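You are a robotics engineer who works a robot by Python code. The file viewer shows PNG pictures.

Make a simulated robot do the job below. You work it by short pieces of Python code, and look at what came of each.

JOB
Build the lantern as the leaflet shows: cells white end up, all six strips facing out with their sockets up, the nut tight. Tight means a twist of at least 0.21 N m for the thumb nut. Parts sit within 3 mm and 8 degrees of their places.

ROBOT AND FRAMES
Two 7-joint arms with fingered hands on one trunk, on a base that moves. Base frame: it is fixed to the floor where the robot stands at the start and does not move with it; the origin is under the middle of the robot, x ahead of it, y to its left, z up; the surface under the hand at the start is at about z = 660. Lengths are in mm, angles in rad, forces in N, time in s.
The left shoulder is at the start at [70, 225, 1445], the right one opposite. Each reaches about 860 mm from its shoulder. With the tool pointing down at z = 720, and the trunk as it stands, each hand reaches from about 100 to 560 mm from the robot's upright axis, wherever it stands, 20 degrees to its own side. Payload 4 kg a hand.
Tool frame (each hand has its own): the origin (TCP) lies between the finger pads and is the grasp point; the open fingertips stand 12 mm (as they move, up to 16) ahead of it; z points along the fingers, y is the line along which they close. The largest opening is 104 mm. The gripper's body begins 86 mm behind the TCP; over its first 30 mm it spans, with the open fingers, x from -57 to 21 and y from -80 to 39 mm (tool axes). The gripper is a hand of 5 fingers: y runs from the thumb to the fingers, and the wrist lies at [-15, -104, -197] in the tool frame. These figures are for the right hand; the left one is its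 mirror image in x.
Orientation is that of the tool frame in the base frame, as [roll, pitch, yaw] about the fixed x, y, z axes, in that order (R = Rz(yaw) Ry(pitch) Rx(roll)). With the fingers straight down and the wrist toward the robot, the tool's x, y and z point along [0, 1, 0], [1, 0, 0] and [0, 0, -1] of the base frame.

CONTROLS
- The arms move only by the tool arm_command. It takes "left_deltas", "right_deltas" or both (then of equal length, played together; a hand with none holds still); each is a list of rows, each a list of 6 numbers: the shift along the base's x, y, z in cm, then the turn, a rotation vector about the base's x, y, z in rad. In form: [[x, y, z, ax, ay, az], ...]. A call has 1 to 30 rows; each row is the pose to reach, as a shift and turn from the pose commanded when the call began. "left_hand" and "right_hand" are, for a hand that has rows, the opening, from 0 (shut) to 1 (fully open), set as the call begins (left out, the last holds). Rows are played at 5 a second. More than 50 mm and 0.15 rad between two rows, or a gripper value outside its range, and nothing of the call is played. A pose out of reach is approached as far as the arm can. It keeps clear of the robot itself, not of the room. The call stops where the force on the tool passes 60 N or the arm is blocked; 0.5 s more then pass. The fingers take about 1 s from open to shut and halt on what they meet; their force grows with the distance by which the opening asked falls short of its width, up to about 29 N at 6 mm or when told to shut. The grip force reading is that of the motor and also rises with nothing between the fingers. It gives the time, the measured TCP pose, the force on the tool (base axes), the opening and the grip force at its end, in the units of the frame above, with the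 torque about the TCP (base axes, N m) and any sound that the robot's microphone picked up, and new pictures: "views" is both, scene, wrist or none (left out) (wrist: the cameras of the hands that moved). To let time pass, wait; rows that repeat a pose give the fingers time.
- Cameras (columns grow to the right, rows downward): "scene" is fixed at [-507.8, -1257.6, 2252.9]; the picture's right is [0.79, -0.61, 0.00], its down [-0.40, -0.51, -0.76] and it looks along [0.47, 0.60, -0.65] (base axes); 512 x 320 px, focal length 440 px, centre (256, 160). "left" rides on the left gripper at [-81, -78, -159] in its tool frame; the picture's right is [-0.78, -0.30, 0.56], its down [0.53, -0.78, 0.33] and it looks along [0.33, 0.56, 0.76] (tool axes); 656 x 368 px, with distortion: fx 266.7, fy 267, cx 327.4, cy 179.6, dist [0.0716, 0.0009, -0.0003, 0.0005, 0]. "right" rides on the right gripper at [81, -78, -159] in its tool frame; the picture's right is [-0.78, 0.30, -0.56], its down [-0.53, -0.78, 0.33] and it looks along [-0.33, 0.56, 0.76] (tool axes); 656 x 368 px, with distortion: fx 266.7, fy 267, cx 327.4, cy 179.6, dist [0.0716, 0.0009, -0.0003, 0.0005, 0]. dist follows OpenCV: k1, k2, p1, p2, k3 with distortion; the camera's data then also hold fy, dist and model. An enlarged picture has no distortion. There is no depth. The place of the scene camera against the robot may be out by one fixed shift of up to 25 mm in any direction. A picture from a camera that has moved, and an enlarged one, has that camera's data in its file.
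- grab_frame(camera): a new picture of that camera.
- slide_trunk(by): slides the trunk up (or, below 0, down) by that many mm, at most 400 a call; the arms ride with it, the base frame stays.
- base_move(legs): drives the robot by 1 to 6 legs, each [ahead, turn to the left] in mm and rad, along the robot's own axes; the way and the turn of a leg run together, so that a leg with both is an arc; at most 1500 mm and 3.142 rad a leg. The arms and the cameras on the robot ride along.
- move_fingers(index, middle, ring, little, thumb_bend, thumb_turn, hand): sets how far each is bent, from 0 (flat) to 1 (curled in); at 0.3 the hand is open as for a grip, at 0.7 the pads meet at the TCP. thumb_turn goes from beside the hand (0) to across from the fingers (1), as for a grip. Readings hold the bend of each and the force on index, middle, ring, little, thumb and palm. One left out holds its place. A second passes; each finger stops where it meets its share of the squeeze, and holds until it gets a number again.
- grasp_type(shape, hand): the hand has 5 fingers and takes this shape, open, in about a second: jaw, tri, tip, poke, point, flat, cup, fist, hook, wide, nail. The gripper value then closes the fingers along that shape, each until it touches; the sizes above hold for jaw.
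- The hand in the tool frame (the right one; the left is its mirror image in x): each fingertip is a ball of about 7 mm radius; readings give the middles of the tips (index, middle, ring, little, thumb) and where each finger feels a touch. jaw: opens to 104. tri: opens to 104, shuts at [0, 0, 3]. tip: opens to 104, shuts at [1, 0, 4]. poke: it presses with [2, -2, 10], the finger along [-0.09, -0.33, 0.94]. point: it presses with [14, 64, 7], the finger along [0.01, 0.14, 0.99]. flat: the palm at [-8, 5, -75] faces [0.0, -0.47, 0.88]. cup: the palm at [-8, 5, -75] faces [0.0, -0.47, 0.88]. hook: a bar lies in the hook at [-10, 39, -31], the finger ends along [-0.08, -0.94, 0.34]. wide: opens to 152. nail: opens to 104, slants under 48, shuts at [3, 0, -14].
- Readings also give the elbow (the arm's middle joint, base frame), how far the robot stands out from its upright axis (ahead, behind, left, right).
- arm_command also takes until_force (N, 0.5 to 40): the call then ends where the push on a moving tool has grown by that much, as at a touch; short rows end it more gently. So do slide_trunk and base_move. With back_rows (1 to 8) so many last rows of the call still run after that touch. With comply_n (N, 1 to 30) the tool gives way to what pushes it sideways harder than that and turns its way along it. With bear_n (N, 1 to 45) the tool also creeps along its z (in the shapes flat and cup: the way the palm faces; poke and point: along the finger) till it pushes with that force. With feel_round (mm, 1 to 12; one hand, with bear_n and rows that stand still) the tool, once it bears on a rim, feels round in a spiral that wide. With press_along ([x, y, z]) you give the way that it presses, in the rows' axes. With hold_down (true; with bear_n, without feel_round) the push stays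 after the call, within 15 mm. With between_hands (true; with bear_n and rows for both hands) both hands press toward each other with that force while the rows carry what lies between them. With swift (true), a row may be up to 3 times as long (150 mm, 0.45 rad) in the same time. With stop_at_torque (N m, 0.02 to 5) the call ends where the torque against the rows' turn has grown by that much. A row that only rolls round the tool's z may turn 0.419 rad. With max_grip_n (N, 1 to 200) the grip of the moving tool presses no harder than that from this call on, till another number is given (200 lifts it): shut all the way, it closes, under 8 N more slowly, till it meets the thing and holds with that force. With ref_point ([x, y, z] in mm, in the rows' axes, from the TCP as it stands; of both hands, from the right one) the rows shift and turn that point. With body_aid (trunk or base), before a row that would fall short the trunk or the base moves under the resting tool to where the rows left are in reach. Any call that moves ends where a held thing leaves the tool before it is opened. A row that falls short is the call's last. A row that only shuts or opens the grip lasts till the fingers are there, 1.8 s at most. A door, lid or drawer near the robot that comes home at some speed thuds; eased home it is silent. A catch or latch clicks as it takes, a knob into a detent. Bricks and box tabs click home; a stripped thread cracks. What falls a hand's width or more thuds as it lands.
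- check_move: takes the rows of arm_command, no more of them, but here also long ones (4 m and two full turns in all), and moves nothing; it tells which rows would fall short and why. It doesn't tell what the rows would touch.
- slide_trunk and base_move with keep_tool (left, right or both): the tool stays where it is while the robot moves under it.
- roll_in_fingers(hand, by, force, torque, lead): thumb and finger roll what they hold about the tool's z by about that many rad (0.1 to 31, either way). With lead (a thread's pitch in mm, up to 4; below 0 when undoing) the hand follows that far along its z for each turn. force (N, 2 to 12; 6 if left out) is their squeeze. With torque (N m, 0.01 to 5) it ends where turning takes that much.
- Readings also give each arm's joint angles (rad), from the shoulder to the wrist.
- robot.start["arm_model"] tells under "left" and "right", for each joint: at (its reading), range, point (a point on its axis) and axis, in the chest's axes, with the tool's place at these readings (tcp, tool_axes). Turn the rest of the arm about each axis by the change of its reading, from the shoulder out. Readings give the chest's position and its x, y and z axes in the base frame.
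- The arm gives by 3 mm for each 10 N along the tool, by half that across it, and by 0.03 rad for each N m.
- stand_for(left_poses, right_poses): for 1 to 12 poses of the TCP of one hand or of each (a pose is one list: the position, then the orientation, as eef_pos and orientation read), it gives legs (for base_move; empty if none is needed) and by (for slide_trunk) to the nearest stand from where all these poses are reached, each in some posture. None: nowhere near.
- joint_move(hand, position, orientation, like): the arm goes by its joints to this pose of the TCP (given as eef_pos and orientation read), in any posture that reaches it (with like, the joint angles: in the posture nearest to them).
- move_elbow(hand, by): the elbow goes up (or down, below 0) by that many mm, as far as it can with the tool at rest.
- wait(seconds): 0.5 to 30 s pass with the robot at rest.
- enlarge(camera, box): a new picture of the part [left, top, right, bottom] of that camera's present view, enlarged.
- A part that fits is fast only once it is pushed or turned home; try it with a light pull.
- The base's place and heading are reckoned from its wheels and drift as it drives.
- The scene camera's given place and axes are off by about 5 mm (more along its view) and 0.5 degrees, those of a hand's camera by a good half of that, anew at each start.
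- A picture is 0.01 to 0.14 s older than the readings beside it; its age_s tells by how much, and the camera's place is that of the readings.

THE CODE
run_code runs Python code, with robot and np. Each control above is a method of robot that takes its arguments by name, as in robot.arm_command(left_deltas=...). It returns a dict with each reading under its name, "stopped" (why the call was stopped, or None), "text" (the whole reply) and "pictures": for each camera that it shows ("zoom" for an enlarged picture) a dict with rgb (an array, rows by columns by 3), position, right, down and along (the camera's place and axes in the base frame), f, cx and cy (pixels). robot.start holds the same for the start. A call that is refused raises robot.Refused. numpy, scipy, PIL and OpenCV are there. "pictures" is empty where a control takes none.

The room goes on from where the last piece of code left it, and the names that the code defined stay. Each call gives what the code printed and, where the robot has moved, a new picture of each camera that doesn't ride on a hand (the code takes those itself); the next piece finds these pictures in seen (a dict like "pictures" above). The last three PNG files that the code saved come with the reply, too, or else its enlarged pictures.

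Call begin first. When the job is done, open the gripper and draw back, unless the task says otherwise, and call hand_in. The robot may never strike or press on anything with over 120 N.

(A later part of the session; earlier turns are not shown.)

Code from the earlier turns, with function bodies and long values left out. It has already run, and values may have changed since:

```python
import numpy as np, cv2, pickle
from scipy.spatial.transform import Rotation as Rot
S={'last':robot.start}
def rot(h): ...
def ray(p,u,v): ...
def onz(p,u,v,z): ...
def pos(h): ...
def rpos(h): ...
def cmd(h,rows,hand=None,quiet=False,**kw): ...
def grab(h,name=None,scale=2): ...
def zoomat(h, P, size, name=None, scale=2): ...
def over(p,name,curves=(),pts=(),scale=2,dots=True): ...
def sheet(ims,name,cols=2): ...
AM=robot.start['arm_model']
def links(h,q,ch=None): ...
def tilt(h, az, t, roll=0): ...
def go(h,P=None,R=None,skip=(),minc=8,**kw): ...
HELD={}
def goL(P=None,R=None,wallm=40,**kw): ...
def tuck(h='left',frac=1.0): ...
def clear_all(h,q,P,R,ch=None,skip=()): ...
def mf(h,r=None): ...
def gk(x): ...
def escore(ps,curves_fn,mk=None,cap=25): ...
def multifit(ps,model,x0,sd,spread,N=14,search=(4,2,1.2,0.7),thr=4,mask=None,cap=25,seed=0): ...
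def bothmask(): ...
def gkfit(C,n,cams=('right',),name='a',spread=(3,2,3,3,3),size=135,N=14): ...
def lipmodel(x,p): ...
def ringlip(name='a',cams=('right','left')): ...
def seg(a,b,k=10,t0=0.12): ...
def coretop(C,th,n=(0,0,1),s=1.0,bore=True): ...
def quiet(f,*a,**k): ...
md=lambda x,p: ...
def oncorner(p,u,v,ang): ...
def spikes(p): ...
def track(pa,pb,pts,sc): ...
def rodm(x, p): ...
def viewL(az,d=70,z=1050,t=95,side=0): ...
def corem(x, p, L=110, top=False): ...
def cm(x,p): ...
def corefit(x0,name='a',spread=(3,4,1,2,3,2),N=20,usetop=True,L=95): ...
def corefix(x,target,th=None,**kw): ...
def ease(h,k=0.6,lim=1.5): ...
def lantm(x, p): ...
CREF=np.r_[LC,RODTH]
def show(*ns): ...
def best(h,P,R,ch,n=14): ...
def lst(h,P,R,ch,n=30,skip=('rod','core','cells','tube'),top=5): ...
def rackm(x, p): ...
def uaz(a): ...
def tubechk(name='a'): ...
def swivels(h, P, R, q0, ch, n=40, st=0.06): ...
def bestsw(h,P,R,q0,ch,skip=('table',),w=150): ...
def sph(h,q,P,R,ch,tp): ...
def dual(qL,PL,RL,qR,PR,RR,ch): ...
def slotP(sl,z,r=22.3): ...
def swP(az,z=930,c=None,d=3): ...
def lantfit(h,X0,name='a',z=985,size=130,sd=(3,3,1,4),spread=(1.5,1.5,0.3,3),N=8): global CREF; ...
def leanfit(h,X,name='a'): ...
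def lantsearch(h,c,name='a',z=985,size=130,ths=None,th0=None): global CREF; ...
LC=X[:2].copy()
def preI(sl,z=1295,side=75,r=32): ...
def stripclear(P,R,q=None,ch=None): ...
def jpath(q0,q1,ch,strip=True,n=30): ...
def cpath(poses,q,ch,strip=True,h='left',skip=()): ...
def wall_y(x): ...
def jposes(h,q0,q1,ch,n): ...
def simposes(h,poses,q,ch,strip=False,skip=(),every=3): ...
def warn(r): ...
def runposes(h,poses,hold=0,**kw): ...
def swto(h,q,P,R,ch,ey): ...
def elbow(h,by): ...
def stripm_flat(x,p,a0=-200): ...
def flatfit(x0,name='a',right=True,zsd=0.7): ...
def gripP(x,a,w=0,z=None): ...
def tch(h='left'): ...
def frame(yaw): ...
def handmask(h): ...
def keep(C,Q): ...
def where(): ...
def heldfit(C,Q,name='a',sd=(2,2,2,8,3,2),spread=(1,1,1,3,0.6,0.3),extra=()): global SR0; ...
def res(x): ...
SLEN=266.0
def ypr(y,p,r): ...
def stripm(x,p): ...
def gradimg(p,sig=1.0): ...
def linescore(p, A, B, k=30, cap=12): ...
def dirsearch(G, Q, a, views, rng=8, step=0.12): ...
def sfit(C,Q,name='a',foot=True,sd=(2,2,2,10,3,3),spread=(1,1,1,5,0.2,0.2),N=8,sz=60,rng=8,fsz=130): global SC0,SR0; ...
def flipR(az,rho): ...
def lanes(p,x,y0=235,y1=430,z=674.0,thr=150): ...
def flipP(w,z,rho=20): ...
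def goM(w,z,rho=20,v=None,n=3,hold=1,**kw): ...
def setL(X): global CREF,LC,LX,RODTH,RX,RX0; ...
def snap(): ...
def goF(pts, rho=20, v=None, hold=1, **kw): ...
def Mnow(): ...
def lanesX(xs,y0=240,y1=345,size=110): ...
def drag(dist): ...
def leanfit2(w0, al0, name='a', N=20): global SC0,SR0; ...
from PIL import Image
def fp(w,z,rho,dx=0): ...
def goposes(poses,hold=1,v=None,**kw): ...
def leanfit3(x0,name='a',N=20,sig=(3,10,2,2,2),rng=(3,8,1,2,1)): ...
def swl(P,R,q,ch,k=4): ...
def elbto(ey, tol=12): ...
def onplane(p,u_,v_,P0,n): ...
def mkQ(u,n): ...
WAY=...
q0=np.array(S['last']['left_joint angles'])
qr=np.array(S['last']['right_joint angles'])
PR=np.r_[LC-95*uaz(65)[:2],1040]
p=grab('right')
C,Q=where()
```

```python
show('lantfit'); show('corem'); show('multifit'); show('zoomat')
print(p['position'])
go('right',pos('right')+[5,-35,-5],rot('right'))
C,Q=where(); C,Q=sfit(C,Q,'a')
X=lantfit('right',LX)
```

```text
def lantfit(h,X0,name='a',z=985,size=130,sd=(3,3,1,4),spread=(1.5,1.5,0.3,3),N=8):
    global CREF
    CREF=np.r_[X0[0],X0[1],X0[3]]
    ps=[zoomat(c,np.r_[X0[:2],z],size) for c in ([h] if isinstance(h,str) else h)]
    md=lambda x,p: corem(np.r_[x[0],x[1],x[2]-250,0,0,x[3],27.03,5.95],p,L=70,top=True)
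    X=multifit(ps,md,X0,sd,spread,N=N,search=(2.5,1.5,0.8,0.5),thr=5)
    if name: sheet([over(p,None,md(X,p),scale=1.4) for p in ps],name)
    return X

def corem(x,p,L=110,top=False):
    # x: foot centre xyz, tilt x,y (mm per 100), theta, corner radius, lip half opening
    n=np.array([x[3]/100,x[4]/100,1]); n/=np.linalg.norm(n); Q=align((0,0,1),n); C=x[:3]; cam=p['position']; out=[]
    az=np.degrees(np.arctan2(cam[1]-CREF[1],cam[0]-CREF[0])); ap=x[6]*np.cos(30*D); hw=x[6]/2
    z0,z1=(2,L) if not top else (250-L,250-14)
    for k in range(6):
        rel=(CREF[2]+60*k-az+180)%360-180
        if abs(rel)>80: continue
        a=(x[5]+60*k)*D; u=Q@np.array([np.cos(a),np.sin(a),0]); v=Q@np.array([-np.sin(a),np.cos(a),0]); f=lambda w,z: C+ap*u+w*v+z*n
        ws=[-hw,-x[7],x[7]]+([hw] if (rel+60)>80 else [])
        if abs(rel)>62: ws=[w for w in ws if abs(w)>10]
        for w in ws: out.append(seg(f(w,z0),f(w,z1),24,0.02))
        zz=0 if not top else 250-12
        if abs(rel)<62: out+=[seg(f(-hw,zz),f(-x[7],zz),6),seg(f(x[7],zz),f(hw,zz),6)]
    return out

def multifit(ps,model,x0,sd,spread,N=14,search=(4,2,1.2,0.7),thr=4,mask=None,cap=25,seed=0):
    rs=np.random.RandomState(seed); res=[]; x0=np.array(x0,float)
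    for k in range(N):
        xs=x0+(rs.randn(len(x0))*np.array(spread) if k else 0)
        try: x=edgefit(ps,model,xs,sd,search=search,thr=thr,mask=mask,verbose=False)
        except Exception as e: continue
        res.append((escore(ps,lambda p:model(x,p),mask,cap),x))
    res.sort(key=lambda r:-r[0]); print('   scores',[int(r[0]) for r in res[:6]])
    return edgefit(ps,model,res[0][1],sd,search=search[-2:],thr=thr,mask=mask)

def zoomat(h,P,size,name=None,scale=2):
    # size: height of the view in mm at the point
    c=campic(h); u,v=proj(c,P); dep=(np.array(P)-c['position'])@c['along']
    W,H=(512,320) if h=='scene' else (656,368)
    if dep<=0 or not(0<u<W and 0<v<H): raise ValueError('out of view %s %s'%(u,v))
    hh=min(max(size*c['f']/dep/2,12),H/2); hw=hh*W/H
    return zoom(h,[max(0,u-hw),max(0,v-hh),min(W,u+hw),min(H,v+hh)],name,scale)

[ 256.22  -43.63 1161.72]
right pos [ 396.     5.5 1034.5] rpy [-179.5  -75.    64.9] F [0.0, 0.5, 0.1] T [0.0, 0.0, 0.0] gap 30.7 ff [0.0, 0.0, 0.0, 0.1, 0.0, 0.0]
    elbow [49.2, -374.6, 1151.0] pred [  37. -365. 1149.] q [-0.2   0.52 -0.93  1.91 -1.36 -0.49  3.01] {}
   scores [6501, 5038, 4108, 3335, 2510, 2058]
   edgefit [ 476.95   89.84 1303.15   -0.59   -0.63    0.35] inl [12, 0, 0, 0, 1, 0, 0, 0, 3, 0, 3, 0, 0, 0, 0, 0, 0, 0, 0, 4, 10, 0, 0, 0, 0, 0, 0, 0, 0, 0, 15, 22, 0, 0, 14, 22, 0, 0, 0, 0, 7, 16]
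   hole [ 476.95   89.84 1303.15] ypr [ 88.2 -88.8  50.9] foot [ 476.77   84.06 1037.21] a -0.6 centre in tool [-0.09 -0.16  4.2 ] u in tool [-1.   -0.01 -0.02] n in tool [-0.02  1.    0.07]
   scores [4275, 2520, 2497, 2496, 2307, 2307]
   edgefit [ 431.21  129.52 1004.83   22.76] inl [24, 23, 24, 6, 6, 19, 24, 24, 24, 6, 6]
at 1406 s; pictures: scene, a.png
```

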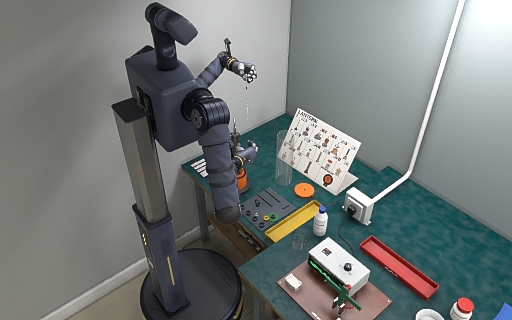

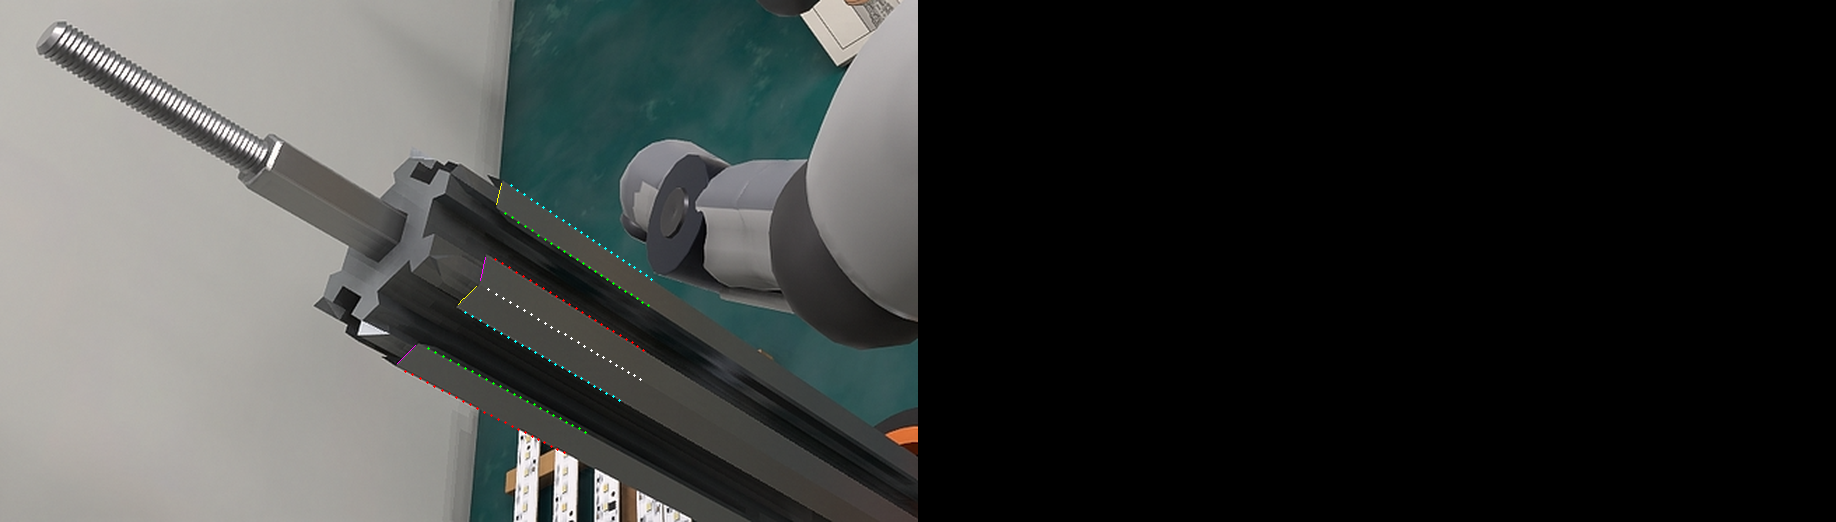

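```python
setL(np.array([431.2,129.3,1004.3,22.8])); print(LC,LX)
def campose(P,R,h='right'): return np.array(P)+R@np.array([81 if h=='right' else -81,-78,-159])
def viewpose(azc,dist=230,zc=1130,t=75,h='right',target=None,off=(-0.42,-0.18)):
    # TCP pose that puts the camera at azimuth azc from the lantern, with the target left of the fingers in the picture
    tg=np.r_[LC,1005] if target is None else np.array(target,float); cam=np.r_[LC+dist*uaz(azc)[:2],zc]; best=None
    for az in np.arange(azc+180-60,azc+180+60,1.):
        R=tilt(h,az,t); d=R.T@(tg-cam); rt=np.array([-0.78,0.30,-0.56]); dn=np.array([-0.53,-0.78,0.33]); al=np.array([-0.33,0.56,0.76])
        u_,v_=d@rt/(d@al),d@dn/(d@al); e=(u_-off[0])**2+(v_-off[1])**2
        if best is None or e<best[0]: best=(e,az,u_,v_,cam-R@np.array([81,-78,-159.]),R)
    return best[4],best[5],best[1:4]
qr=np.array(S['last']['right_joint angles'])
for azc in (260,280,300):
    for t in (60,75):
        P,R,i=viewpose(azc,240,1140,t,off=(-0.4,0.2)); print(azc,t,np.round(i,2)); cpath([(P,R)],qr,None,False,'right')
print(np.array(AM['right']['range']))
```

```text
[431.2 129.3] [ 431.2  129.3 1004.3   22.8]
260 60 [459.    -0.5    0.11]
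[451.   1. 990.] [ 0.5   0.7  -1.37  1.66 -0.8  -0.03  2.75] [ 226. -426. 1213.] err 0.000 m -0.01 {} strip {}
260 75 [456.    -0.27   0.28]
[ 453.   33. 1021.] [ 0.07  0.44 -0.75  1.6  -1.21  0.32  2.93] [ 134. -355. 1141.] err 0.000 m -0.01 {'core': 60} strip {}
280 60 [479.    -0.5    0.11]
[494.  16. 990.] [ 0.55  0.49 -1.1   1.28 -1.05  0.61  2.8 ] [ 261. -367. 1193.] err 0.000 m -0.01 {'tube': 61} strip {}
280 75 [476.    -0.27   0.28]
[ 485.   46. 1021.] [ 0.36  0.34 -0.79  1.24 -1.1   0.77  2.82] [ 222. -325. 1153.] err 0.000 m -0.01 {'tube': 64, 'core': 60} strip {}
300 60 [499.    -0.5    0.11]
[529.  44. 990.] [ 0.78  0.12 -1.    0.6  -1.09  1.17  2.5 ] [ 336. -251. 1216.] err 0.000 m -0.01 {'tube': 13} strip {}
300 75 [496.    -0.27   0.28]
[ 510.   70. 1021.] [ 0.7   0.08 -0.87  0.62 -1.03  1.24  2.6 ] [ 320. -241. 1199.] err 0.000 m -0.01 {'tube': 27, 'core': 54} strip {}
[[-1.15  2.97]
 [-0.4   2.57]
 [-2.57  2.57]
 [ 0.03  2.51]
 [-2.86  2.86]
 [-2.01  2.01]
 [-3.    3.  ]]
at 1406 s; pictures: none, as the robot has not moved
```

```python
def foot(): C,Q=where(); return C-Q[:,0]*SLEN
def spose(sl,r,zf,t=0,rtop=None,ttop=None):
    # TCP pose for the held strip: LED-face middle of its foot at radius r, sideways t, height zf; its top at rtop, ttop
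    n=uaz(sl); tg=uaz(sl+90); F=np.r_[LC,zf]+n*r+tg*t
    u=np.array([0,0,1.])+n*((r if rtop is None else rtop)-r)/SLEN+tg*((t if ttop is None else ttop)-t)/SLEN
    Q=mkQ(u,n); a,B=HELD['strip']; R=Q@B.T; return F+Q[:,0]*SLEN-R@a,R
def place(sl,r,zf,t=0,rtop=None,ttop=None,n=None,hold=2,**kw):
    P,R=spose(sl,r,zf,t,rtop,ttop)
    # correct for the standing offset between commanded and measured pose
    Pc=P+(pos('left')-rpos('left'))*0; P0,R0=pos('left'),rot('left'); rv=Rot.from_matrix(R@R0.T).as_rotvec()
    n=n or int(max(2,np.ceil(np.linalg.norm(Pc-P0)/8),np.ceil(np.linalg.norm(rv)/0.03)))
    rows=[[float(a) for a in np.r_[(Pc-P0)*k/n/10,rv*k/n]] for k in range(1,n+1)]
    r_=cmd('left',rows+[rows[-1]]*hold,quiet=True,**kw); warn(r_); return r_
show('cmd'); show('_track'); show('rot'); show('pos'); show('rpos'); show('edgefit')
```

```text
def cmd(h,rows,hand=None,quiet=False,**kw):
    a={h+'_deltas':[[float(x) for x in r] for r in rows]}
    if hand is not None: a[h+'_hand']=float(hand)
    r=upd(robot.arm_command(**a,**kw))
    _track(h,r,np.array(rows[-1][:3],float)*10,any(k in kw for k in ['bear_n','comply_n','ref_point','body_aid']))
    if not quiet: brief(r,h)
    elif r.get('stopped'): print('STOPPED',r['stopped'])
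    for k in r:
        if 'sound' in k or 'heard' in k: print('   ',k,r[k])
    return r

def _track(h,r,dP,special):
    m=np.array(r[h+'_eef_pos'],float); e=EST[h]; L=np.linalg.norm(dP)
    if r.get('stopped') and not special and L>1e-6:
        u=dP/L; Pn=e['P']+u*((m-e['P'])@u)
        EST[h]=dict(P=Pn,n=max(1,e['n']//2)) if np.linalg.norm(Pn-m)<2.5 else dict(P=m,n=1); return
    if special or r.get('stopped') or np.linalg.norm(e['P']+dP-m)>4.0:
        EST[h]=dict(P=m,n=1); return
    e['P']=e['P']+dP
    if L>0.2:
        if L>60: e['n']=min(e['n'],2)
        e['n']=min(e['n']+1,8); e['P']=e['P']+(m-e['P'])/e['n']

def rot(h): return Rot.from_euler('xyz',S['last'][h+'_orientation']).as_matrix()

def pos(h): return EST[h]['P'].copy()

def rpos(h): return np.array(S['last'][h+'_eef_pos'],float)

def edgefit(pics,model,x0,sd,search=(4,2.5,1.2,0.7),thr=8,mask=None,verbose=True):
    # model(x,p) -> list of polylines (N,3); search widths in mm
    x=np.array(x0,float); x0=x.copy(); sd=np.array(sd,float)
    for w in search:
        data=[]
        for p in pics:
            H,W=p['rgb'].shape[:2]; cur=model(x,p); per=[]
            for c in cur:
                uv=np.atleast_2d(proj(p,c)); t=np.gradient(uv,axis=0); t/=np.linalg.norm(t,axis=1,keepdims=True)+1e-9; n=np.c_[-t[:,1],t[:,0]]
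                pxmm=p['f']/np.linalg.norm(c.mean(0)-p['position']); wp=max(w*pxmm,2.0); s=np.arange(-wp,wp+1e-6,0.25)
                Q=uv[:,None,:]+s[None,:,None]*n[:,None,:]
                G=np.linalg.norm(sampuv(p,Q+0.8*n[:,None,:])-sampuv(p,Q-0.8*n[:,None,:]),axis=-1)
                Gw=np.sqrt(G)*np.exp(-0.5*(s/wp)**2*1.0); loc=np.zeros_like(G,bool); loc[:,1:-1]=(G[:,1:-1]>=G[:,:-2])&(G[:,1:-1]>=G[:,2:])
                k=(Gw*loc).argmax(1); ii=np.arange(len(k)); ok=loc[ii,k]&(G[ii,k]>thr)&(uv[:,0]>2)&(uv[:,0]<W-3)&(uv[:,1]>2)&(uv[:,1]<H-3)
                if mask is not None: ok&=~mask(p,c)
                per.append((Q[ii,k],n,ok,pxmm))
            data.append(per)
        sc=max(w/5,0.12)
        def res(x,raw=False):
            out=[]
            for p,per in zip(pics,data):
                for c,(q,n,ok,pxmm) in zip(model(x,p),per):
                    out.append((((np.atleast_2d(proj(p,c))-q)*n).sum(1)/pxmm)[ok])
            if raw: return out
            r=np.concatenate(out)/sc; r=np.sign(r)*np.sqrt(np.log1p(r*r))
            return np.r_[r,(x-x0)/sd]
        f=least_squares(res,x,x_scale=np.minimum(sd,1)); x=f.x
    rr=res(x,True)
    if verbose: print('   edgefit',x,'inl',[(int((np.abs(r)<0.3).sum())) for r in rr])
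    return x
at 1406 s; pictures: none, as the robot has not moved
```

```python
SL=322.8
place(SL,34,1022); tch(); print(foot())
def coreview(size=110):
    global CREF
    CREF=np.r_[LX[0],LX[1],LX[3]]
    p=zoomat('right',np.r_[LC+8*uaz(SL)[:2],1003],size); p=dict(p)
    md=lambda x,p: corem(np.r_[x[0],x[1],x[2]-250,0,0,x[3],27.03,5.95],p,L=60,top=True)
    X=multifit([p],md,LX,(2,2,1.5,0.5),(1.5,1.5,0.8,0.2),N=6,search=(2.5,1.5,0.8,0.5),thr=5)
    d=np.array(LX[:3])-X[:3]; p['position']=np.array(p['position'])+d; print('   cam shift',d.round(1),'th %.1f'%X[3]); p['md']=md(np.r_[LX[:3],X[3]],p)
    return p
def footm(x,p):
    # x: r,t,z,yaw of the foot
    n0=uaz(SL); F=np.r_[LC,x[2]]+n0*x[0]+uaz(SL+90)*x[1]; G=FG; u=G-F; u/=np.linalg.norm(u); Q=mkQ(u,uaz(SL+x[3])); u,v,n=Q.T
    d0=p['position']-(np.r_[LC,1010]+n0*25); fr=(d0@n0)>0; side=np.sign(d0@np.cross(n0,[0,0,1])); tf=0 if fr else 1.6
    f=lambda a,w,t: F+u*a+v*w-n*t
    out=[seg(f(1,8*side,0),f(45,8*side,0),24,0.02),seg(f(1,8*side,1.6),f(45,8*side,1.6),24,0.02),seg(f(1,-8*side,tf),f(45,-8*side,tf),24,0.02),seg(f(0,-8,tf),f(0,8,tf),14)]
    return out
def footfit(ps,x0=None,name='a',sd=(3,3,1.5,3),spread=(2,2,0.7,2),N=12):
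    global FG
    C,Q=where(); FG=C; F=foot()
    if x0 is None: x0=[(F[:2]-LC)@uaz(SL)[:2],(F[:2]-LC)@uaz(SL+90)[:2],F[2],0]
    x=multifit(ps,footm,x0,sd,spread,N=N,search=(2.5,1.2,0.6),thr=10,cap=60)
    if name: sheet([over(p,None,footm(x,p)+p['md'],scale=1.4) for p in ps],name)
    print('   guess',np.round(x0,1),'fit r,t,z,yaw',x.round(1)); return x
p1=coreview(); x=footfit([p1])
```

```text
tips [[-7.8, 6.0, 3.8], [9.7, 5.7, 2.4]] [0.5, -6.0, 3.4] touch [[-8.5, 2.7, 3.1], [8.8, 0.9, 3.5], None, None, [1.5, 0.3, 3.0]] ff [3.5, 4.0, 0.0, 0.0, 7.2, 0.0]
[ 458.27  107.94 1022.49]
   scores [4218, 4218, 4217, 4217, 4217, 4217]
   edgefit [ 431.61  129.24 1005.19   22.72] inl [20, 24, 24, 6, 6, 24, 24, 24, 24, 6, 6]
   cam shift [-0.4  0.1 -0.9] th 22.7
   scores [2803, 751, 744, 711, 705, 95]
   edgefit [  28.3     4.14 1021.6     1.48] inl [0, 24, 24, 2]
   guess [  34.5   -0.6 1022.5    0. ] fit r,t,z,yaw [  28.3    4.1 1021.6    1.5]
at 1407 s; pictures: scene, a.png
```

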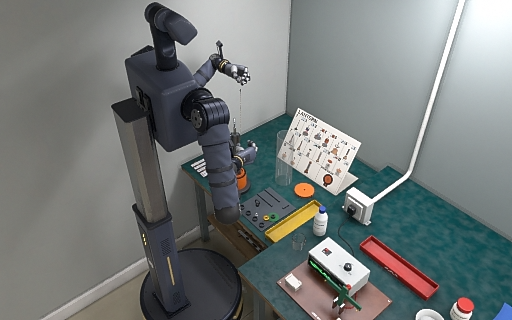

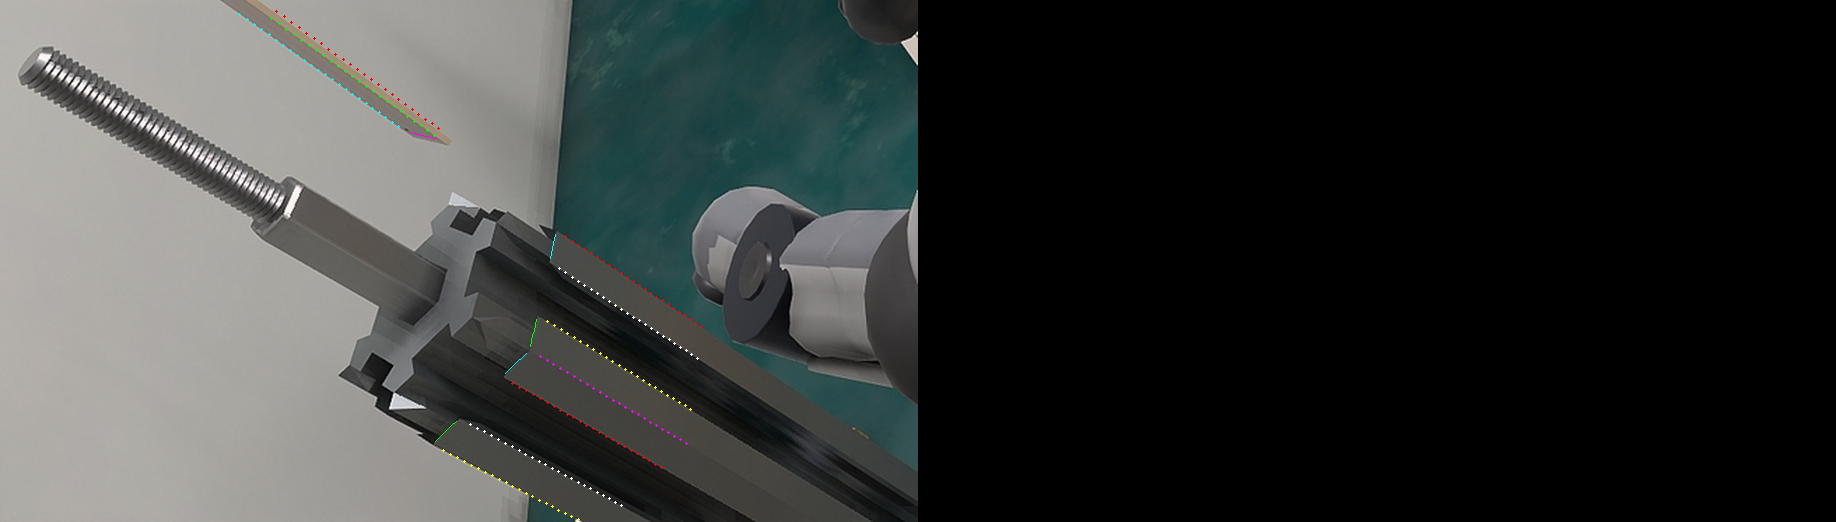

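```python
PV1=(pos('right'),rot('right'))
P,R,i=viewpose(280,240,1140,75,off=(-0.4,0.2)); P=P-uaz(116)*25; PV2=(P,R)
go('right',*PV2); tch()
p2=coreview(); x=footfit([p1,p2],[28.3,2,1021.6,0]); 
p=grab('right'); Image.fromarray(p['rgb']).resize((1312,736)).save('b.png')
```

```text
right pos [ 496.5   23.7 1019.3] rpy [179.1 -75.1 116.7] F [-0.3, -0.3, 0.7] T [0.0, 0.01, 0.01] gap 30.7 ff [0.0, 0.0, 0.1, 0.0, 0.0, 0.1]
    elbow [239.2, -341.7, 1161.9] pred [ 224. -330. 1156.] q [ 0.41  0.39 -0.85  1.2  -0.96  0.79  2.75] {}
   tips [[-8.5, 6.2, 2.9], [10.9, 6.6, 2.7]] [0.5, -6.0, 3.4] touch [[-9.4, 0.9, 3.4], [8.9, 0.4, 2.6], None, None, [0.6, -0.6, 2.9]] ff [3.4, 3.8, 0.0, 0.0, 7.1, 0.1]
   scores [4673, 4670, 4660, 2225, 2225, 2224]
   edgefit [ 430.03  132.26 1003.08   21.62] inl [24, 0, 4, 24, 6, 6, 24, 24, 24, 24, 6, 3]
   cam shift [ 1.2 -3.   1.2] th 21.6
   scores [7003, 6717, 6586, 5073, 5072, 4883]
   edgefit [  27.91    3.29 1018.53    0.11] inl [24, 1, 24, 0, 19, 24, 24, 14]
   guess [  28.3    2.  1021.6    0. ] fit r,t,z,yaw [  27.9    3.3 1018.5    0.1]
at 1409 s; pictures: scene, a.png, b.png
```

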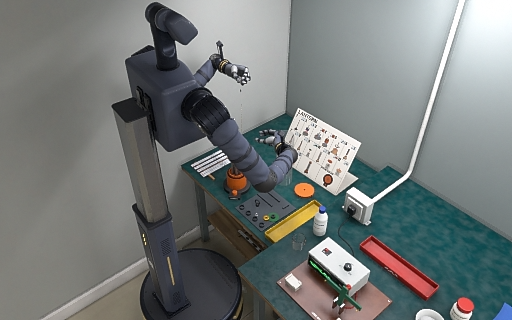

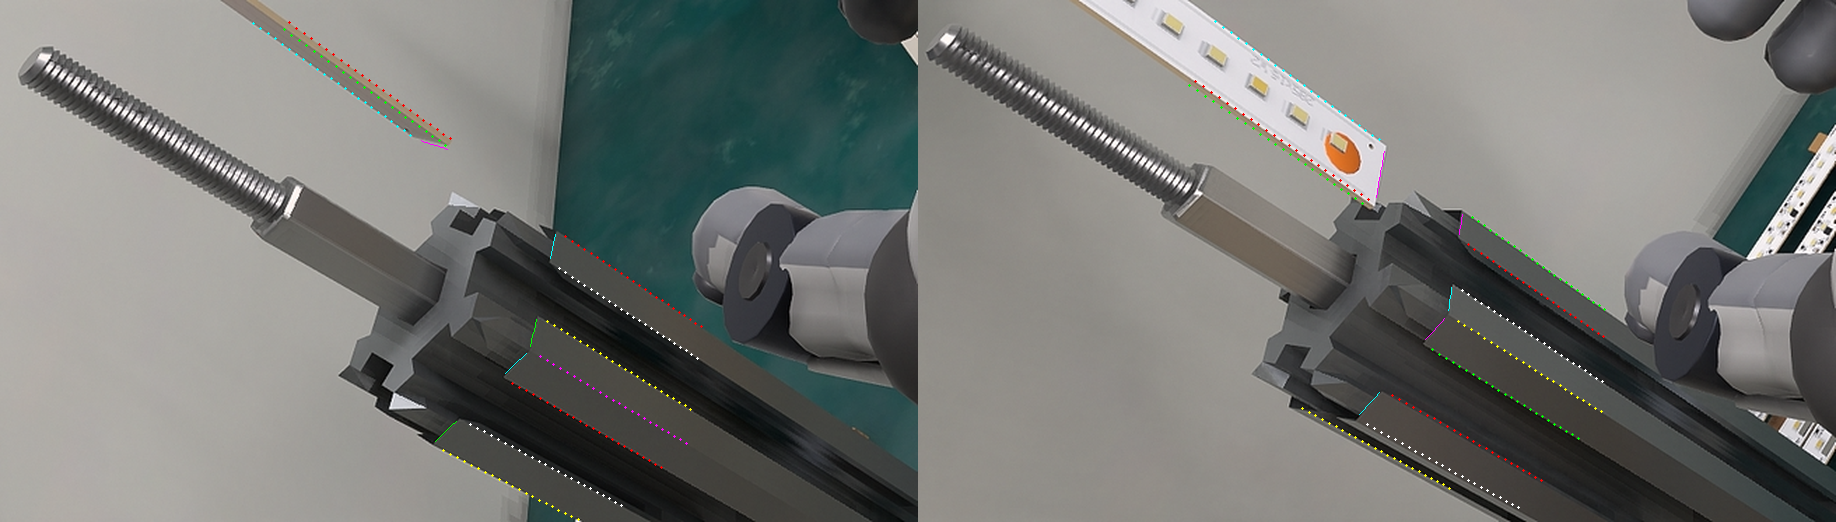

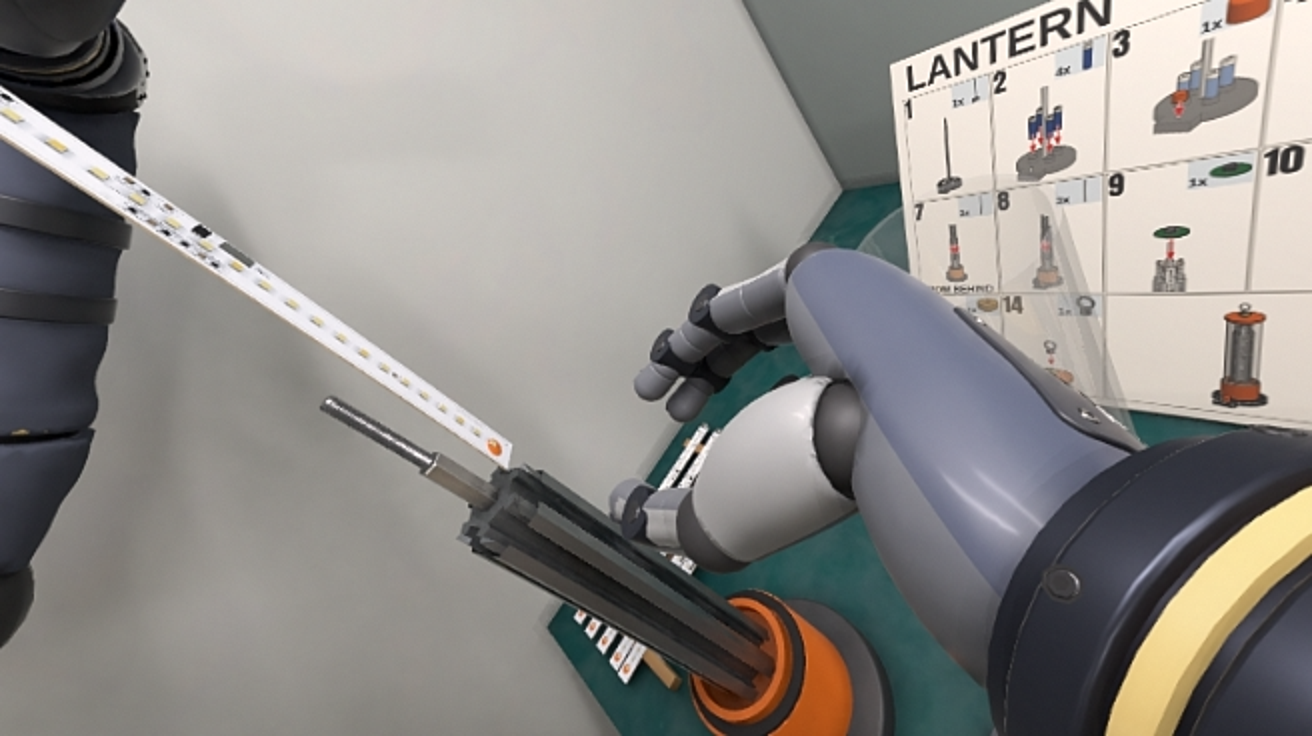

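```python
def sh(dr,dt,dz,n=None,hold=1,**kw):
    d=uaz(SL)*dr+uaz(SL+90)*dt+[0,0,dz]; n=n or int(max(1,np.ceil(np.linalg.norm(d)/6)))
    rows=[[*(d*k/n/10),0,0,0] for k in range(1,n+1)]
    r=cmd('left',rows+[rows[-1]]*hold,quiet=True,**kw); warn(r); return r
sh(-2,-3.3,-20,hold=2); tch()
p2=coreview(); x=footfit([p2],[26,0,999,0],sd=(1.5,3,1.5,3))
```

```text
tips [[-8.5, 6.2, 2.9], [8.9, 5.5, 3.1]] [0.5, -6.0, 3.4] touch [[-7.9, 1.3, 2.8], [10.2, 1.6, 3.0], None, None, [0.7, -0.6, 2.9]] ff [3.4, 3.8, 0.0, 0.0, 7.0, 0.1]
   scores [4687, 4686, 4683, 2215, 2213, 1014]
   edgefit [ 430.7   132.79 1002.83   21.68] inl [24, 0, 13, 24, 6, 6, 24, 24, 24, 24, 6, 4]
   cam shift [ 0.5 -3.5  1.5] th 21.7
   scores [4286, 4134, 4134, 4133, 4127, 3402]
   edgefit [ 19.3    6.13 998.76  -2.83] inl [24, 24, 24, 4]
   guess [ 26   0 999   0] fit r,t,z,yaw [ 19.3   6.1 998.8  -2.8]
at 1410 s; pictures: scene, a.png
```

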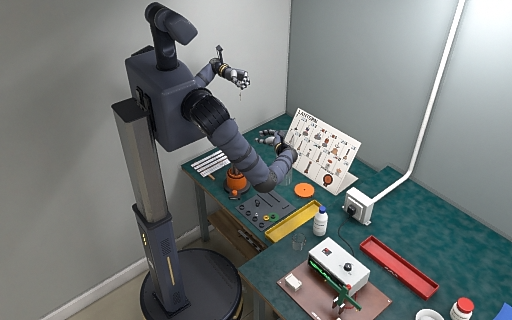

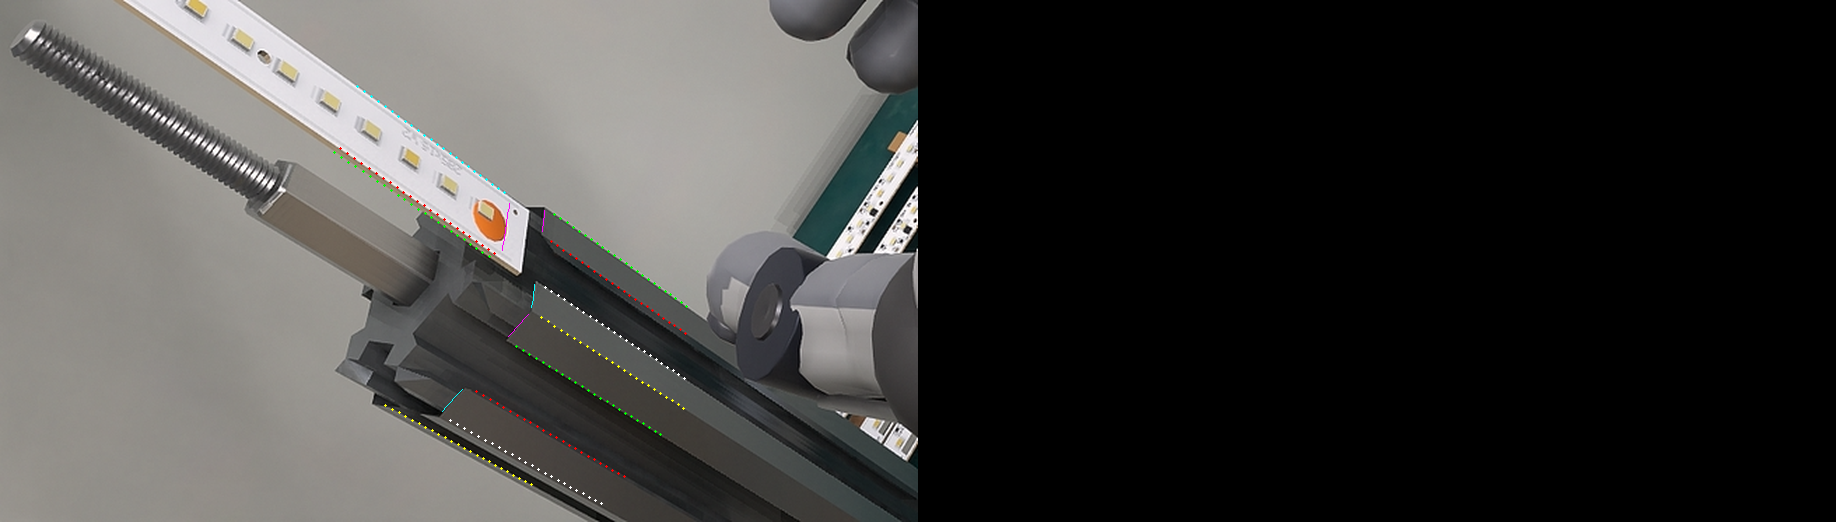

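```python
def rt(P): P=np.array(P); return np.array([(P[:2]-LC)@uaz(SL)[:2],(P[:2]-LC)@uaz(SL+90)[:2],P[2]]).round(1)
for zf in (997,998.5,1000):
    print(rt(onz(p2,529/1.4,211/1.4,zf)),rt(onz(p2,521/1.4,273/1.4,zf)))
print(rt(rpos('left')),rt(p2['position']))
z=zoomat('right',np.r_[LC+20*uaz(SL)[:2],997],45); sheet([over(z,None,scale=1.4)],'a')
```

```text
[ 24.    8.8 997. ] [ 24.1  -7.7 997. ]
[ 25.8   6.8 998.5] [ 25.9  -9.5 998.5]
[  27.6    4.8 1000. ] [  27.7  -11.3 1000. ]
[  33.3    1.  1268.4] [ 197.  -185.4 1142.8]
at 1410 s; pictures: a.png
```

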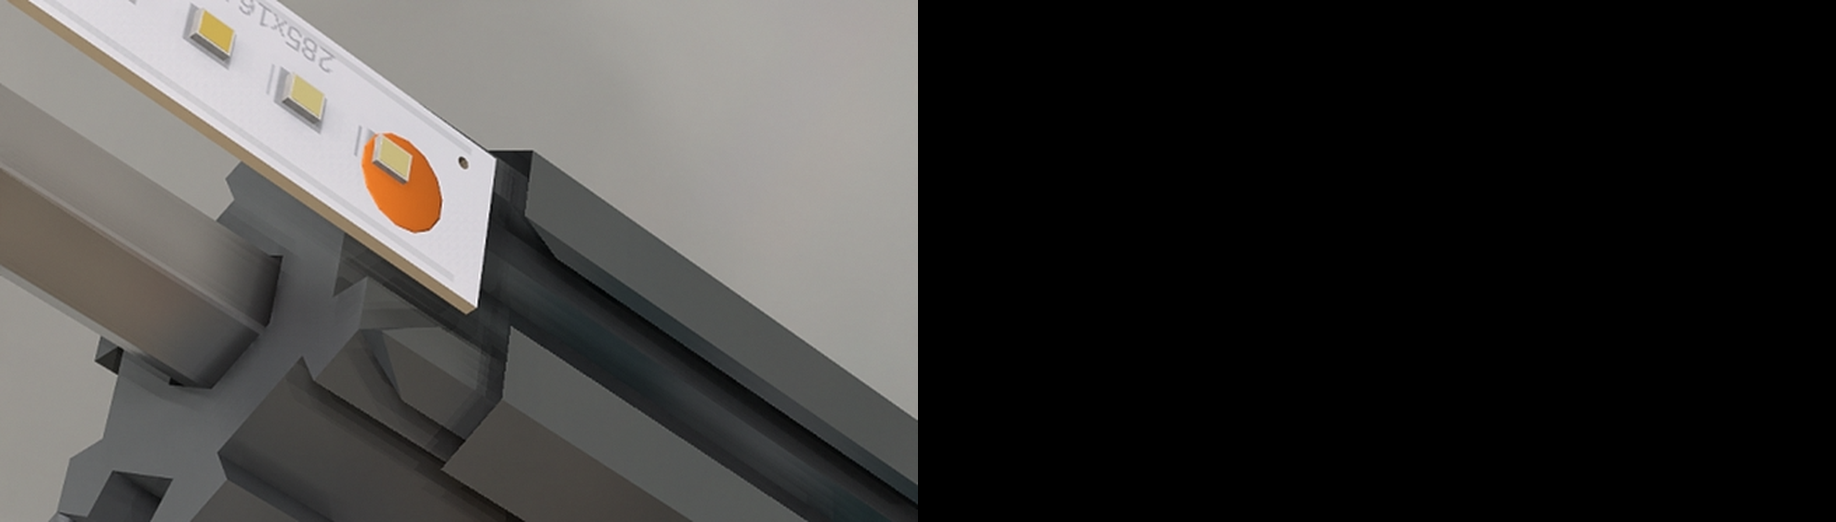

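```python
ims=[]
def look(z=992,s=50): ims.append(over(zoomat('right',np.r_[LC+20*uaz(SL)[:2],z],s),None,scale=1.4))
sh(-7.5,1,1,n=3,hold=2); print(rt(rpos('left')),mf('left')); tch(); look()
sh(-1,0,-18,n=6,hold=2,until_force=2.0); print(rt(rpos('left')),mf('left')); tch(); look()
sheet(ims,'a')
```

```text
[  25.2   -0.1 1268.2] [0.   0.15 0.34]
   tips [[-8.5, 6.2, 2.9], [10.4, 6.0, 2.9]] [0.5, -6.0, 3.4] touch [[-7.5, 1.3, 2.8], [10.0, 1.6, 2.5], None, None, [1.5, -0.7, 2.7]] ff [3.4, 3.8, 0.0, 0.0, 7.1, 0.1]
STOPPED stopped in row 5 (left hand): the force on the tool changed by as much as was asked; the commanded pose now lies on the row's line, as far along as the tool got
[  25.6    2.8 1257.5] [ 0.1 -0.2 -1.3]
   tips [[-8.5, 6.2, 2.9], [10.4, 6.0, 2.9]] [0.5, -6.0, 3.4] touch [[-7.2, 1.3, 3.3], [10.1, 1.5, 3.2], None, None, [1.5, -1.0, 2.4]] ff [3.4, 3.8, 0.1, 0.0, 7.2, 0.0]
at 1413 s; pictures: scene, a.png
```

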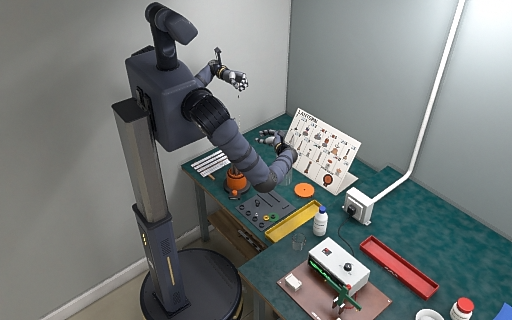

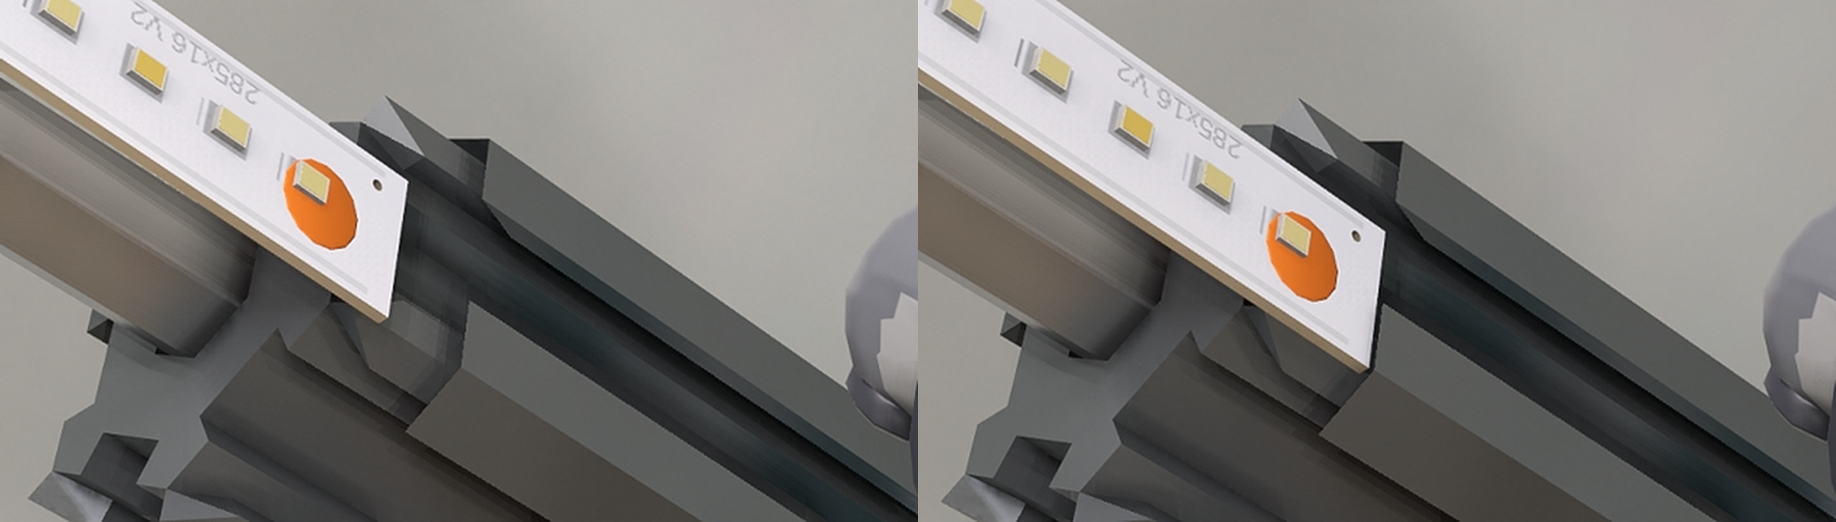

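```python
sh(0,0,6,n=2,hold=2); print(rt(rpos('left')),mf('left')); tch()
p2=coreview(70)
go('right',*PV1,quiet=True); tch()
p1=coreview(70)
sheet([over(p,None,p['md'],scale=1.4) for p in (p1,p2)],'a')
```

```text
[  23.8    1.5 1264.4] [ 0.22  0.2  -0.53]
   tips [[-8.5, 6.2, 2.9], [10.4, 6.0, 2.9]] [0.5, -6.0, 3.4] touch [[-8.1, 1.5, 3.5], [10.3, 1.4, 2.7], None, None, [0.9, -0.5, 2.7]] ff [3.3, 4.0, 0.0, 0.0, 7.2, 0.0]
   scores [3994, 3994, 3856, 1837, 1830, 1392]
   edgefit [ 430.81  128.87 1005.11   22.58] inl [6, 2, 9, 21, 6, 6, 24, 24, 24, 24, 6, 6]
   cam shift [ 0.4  0.4 -0.8] th 22.6
   tips [[-8.5, 6.2, 2.9], [10.4, 6.0, 2.9]] [0.5, -6.0, 3.4] touch [[-8.2, 0.9, 3.6], [10.0, 2.3, 2.9], None, None, [1.1, -1.4, 3.4]] ff [3.3, 4.0, 0.0, 0.0, 7.2, 0.1]
   scores [3112, 3112, 3112, 3112, 3112, 3112]
   edgefit [ 432.53  128.35 1004.54   22.56] inl [0, 2, 13, 3, 6, 20, 24, 24, 24, 6, 6]
   cam shift [-1.3  1.  -0.2] th 22.6
at 1416 s; pictures: scene, a.png
```

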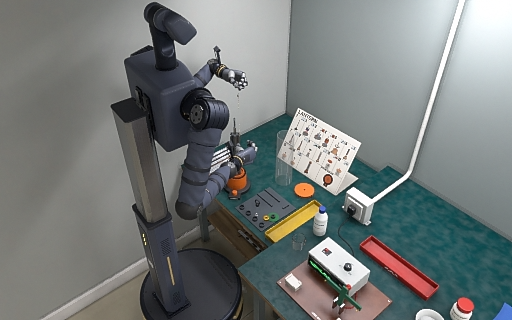

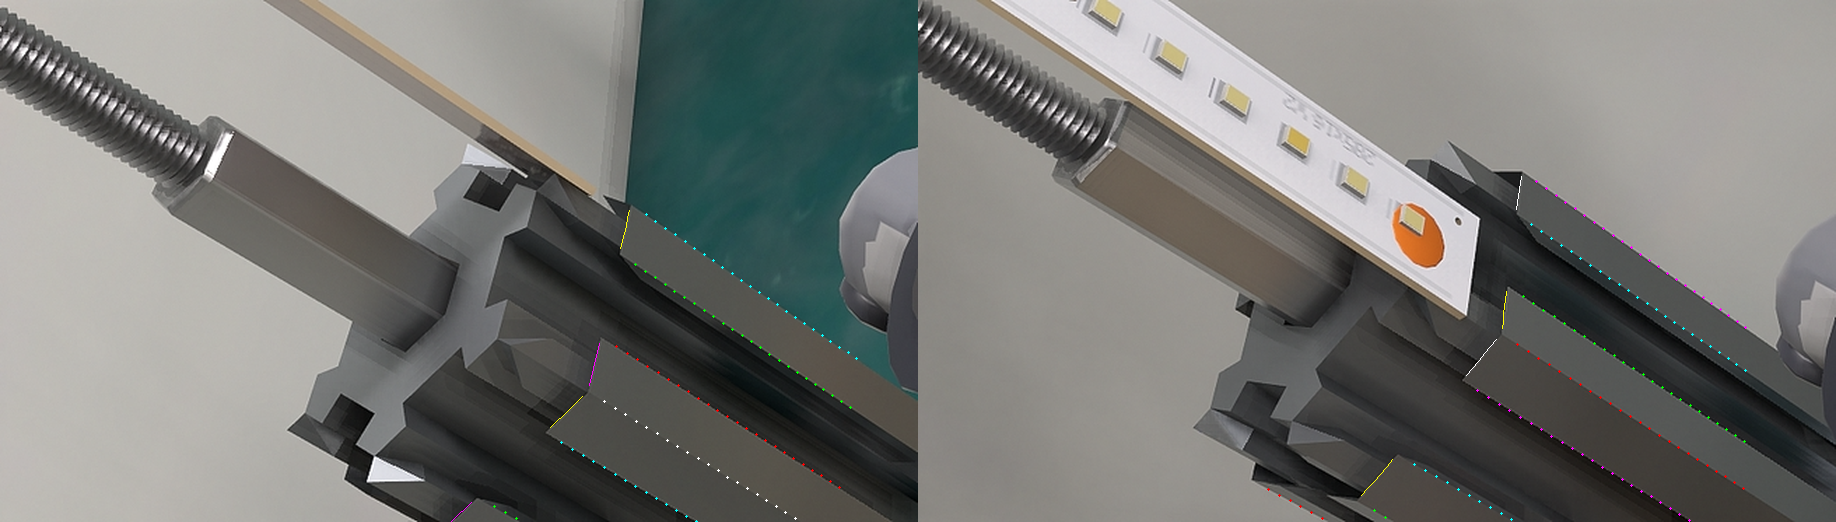

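```python
def tr2(a,b,pa=None,pb=None):
    pa=pa or p1; pb=pb or p2
    o1,d1=ray(pa,a[0]/1.4,a[1]/1.4); o2,d2=ray(pb,(b[0]-918)/1.4,b[1]/1.4)
    t=np.linalg.lstsq(np.c_[d1,-d2],o2-o1,rcond=None)[0]; A,B=o1+t[0]*d1,o2+t[1]*d2
    return rt((A+B)/2),round(float(np.linalg.norm(A-B)),1)
print('foot near corner',tr2((596,191),(1467,316)))
print('far spike',tr2((466,143),(1450,142)))
print('lip corner',tr2((630,207),(1502,329)))
x=footfit([p1,p2],[24,-4,998,0],spread=(1,1,1,2))
```

```text
foot near corner (array([ 22.4, -13.1, 997.6]), 0.3)
far spike (array([  21.4,   12.6, 1003.9]), 0.7)
lip corner (array([ 23.1, -12.6, 991.8]), 0.5)
   scores [7449, 7442, 7442, 7441, 6182, 5468]
   edgefit [ 22.89  -5.48 997.99   1.37] inl [0, 24, 24, 4, 24, 16, 24, 14]
   guess [ 24  -4 998   0] fit r,t,z,yaw [ 22.9  -5.5 998.    1.4]
at 1416 s; pictures: a.png
```

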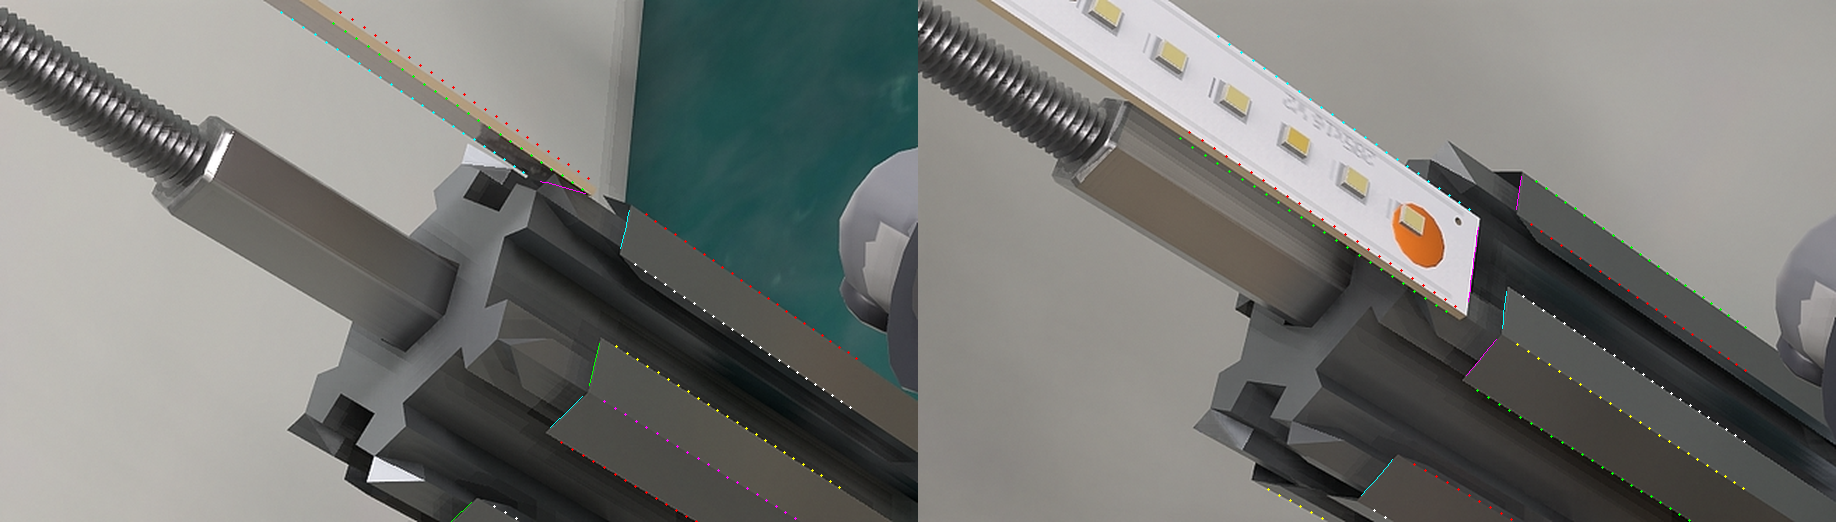

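```python
sh(0,5.3,0,n=2,hold=2); print(rt(rpos('left')),mf('left')); tch()
p1=coreview(70)
go('right',*PV2,quiet=True); p2=coreview(70); tch()
x=footfit([p1,p2],[20.3,0,998,0],spread=(1,1.5,1,2))
```

```text
[  24.2    7.6 1263.6] [0.2  0.41 0.08]
   tips [[-8.5, 6.2, 2.9], [10.4, 6.0, 2.9]] [0.5, -6.0, 3.4] touch [[-8.3, 1.1, 3.4], [10.0, 1.8, 2.8], None, None, [1.2, -0.9, 2.8]] ff [3.4, 3.8, 0.1, 0.0, 7.1, 0.0]
   scores [3000, 3000, 3000, 3000, 3000, 665]
   edgefit [ 431.6   128.82 1005.32   22.59] inl [0, 2, 12, 2, 6, 19, 24, 24, 24, 6, 6]
   cam shift [-0.4  0.5 -1. ] th 22.6
   scores [3816, 3816, 1851, 1851, 1849, 1837]
   edgefit [ 429.28  128.79 1004.12   22.62] inl [4, 0, 7, 20, 6, 6, 24, 24, 24, 24, 6, 6]
   cam shift [1.9 0.5 0.2] th 22.6
   tips [[-8.5, 6.2, 2.9], [10.4, 6.0, 2.9]] [0.5, -6.0, 3.4] touch [[-8.0, 0.9, 3.6], [9.8, 1.5, 2.2], None, None, [1.4, -1.0, 3.2]] ff [3.4, 3.9, 0.1, 0.0, 7.1, 0.0]
   scores [6257, 5815, 5138, 4416, 4401, 4181]
   edgefit [  23.35    2.41 1001.49    1.33] inl [0, 23, 22, 2, 24, 14, 22, 5]
   guess [ 20.3   0.  998.    0. ] fit r,t,z,yaw [  23.3    2.4 1001.5    1.3]
at 1419 s; pictures: scene, a.png
```

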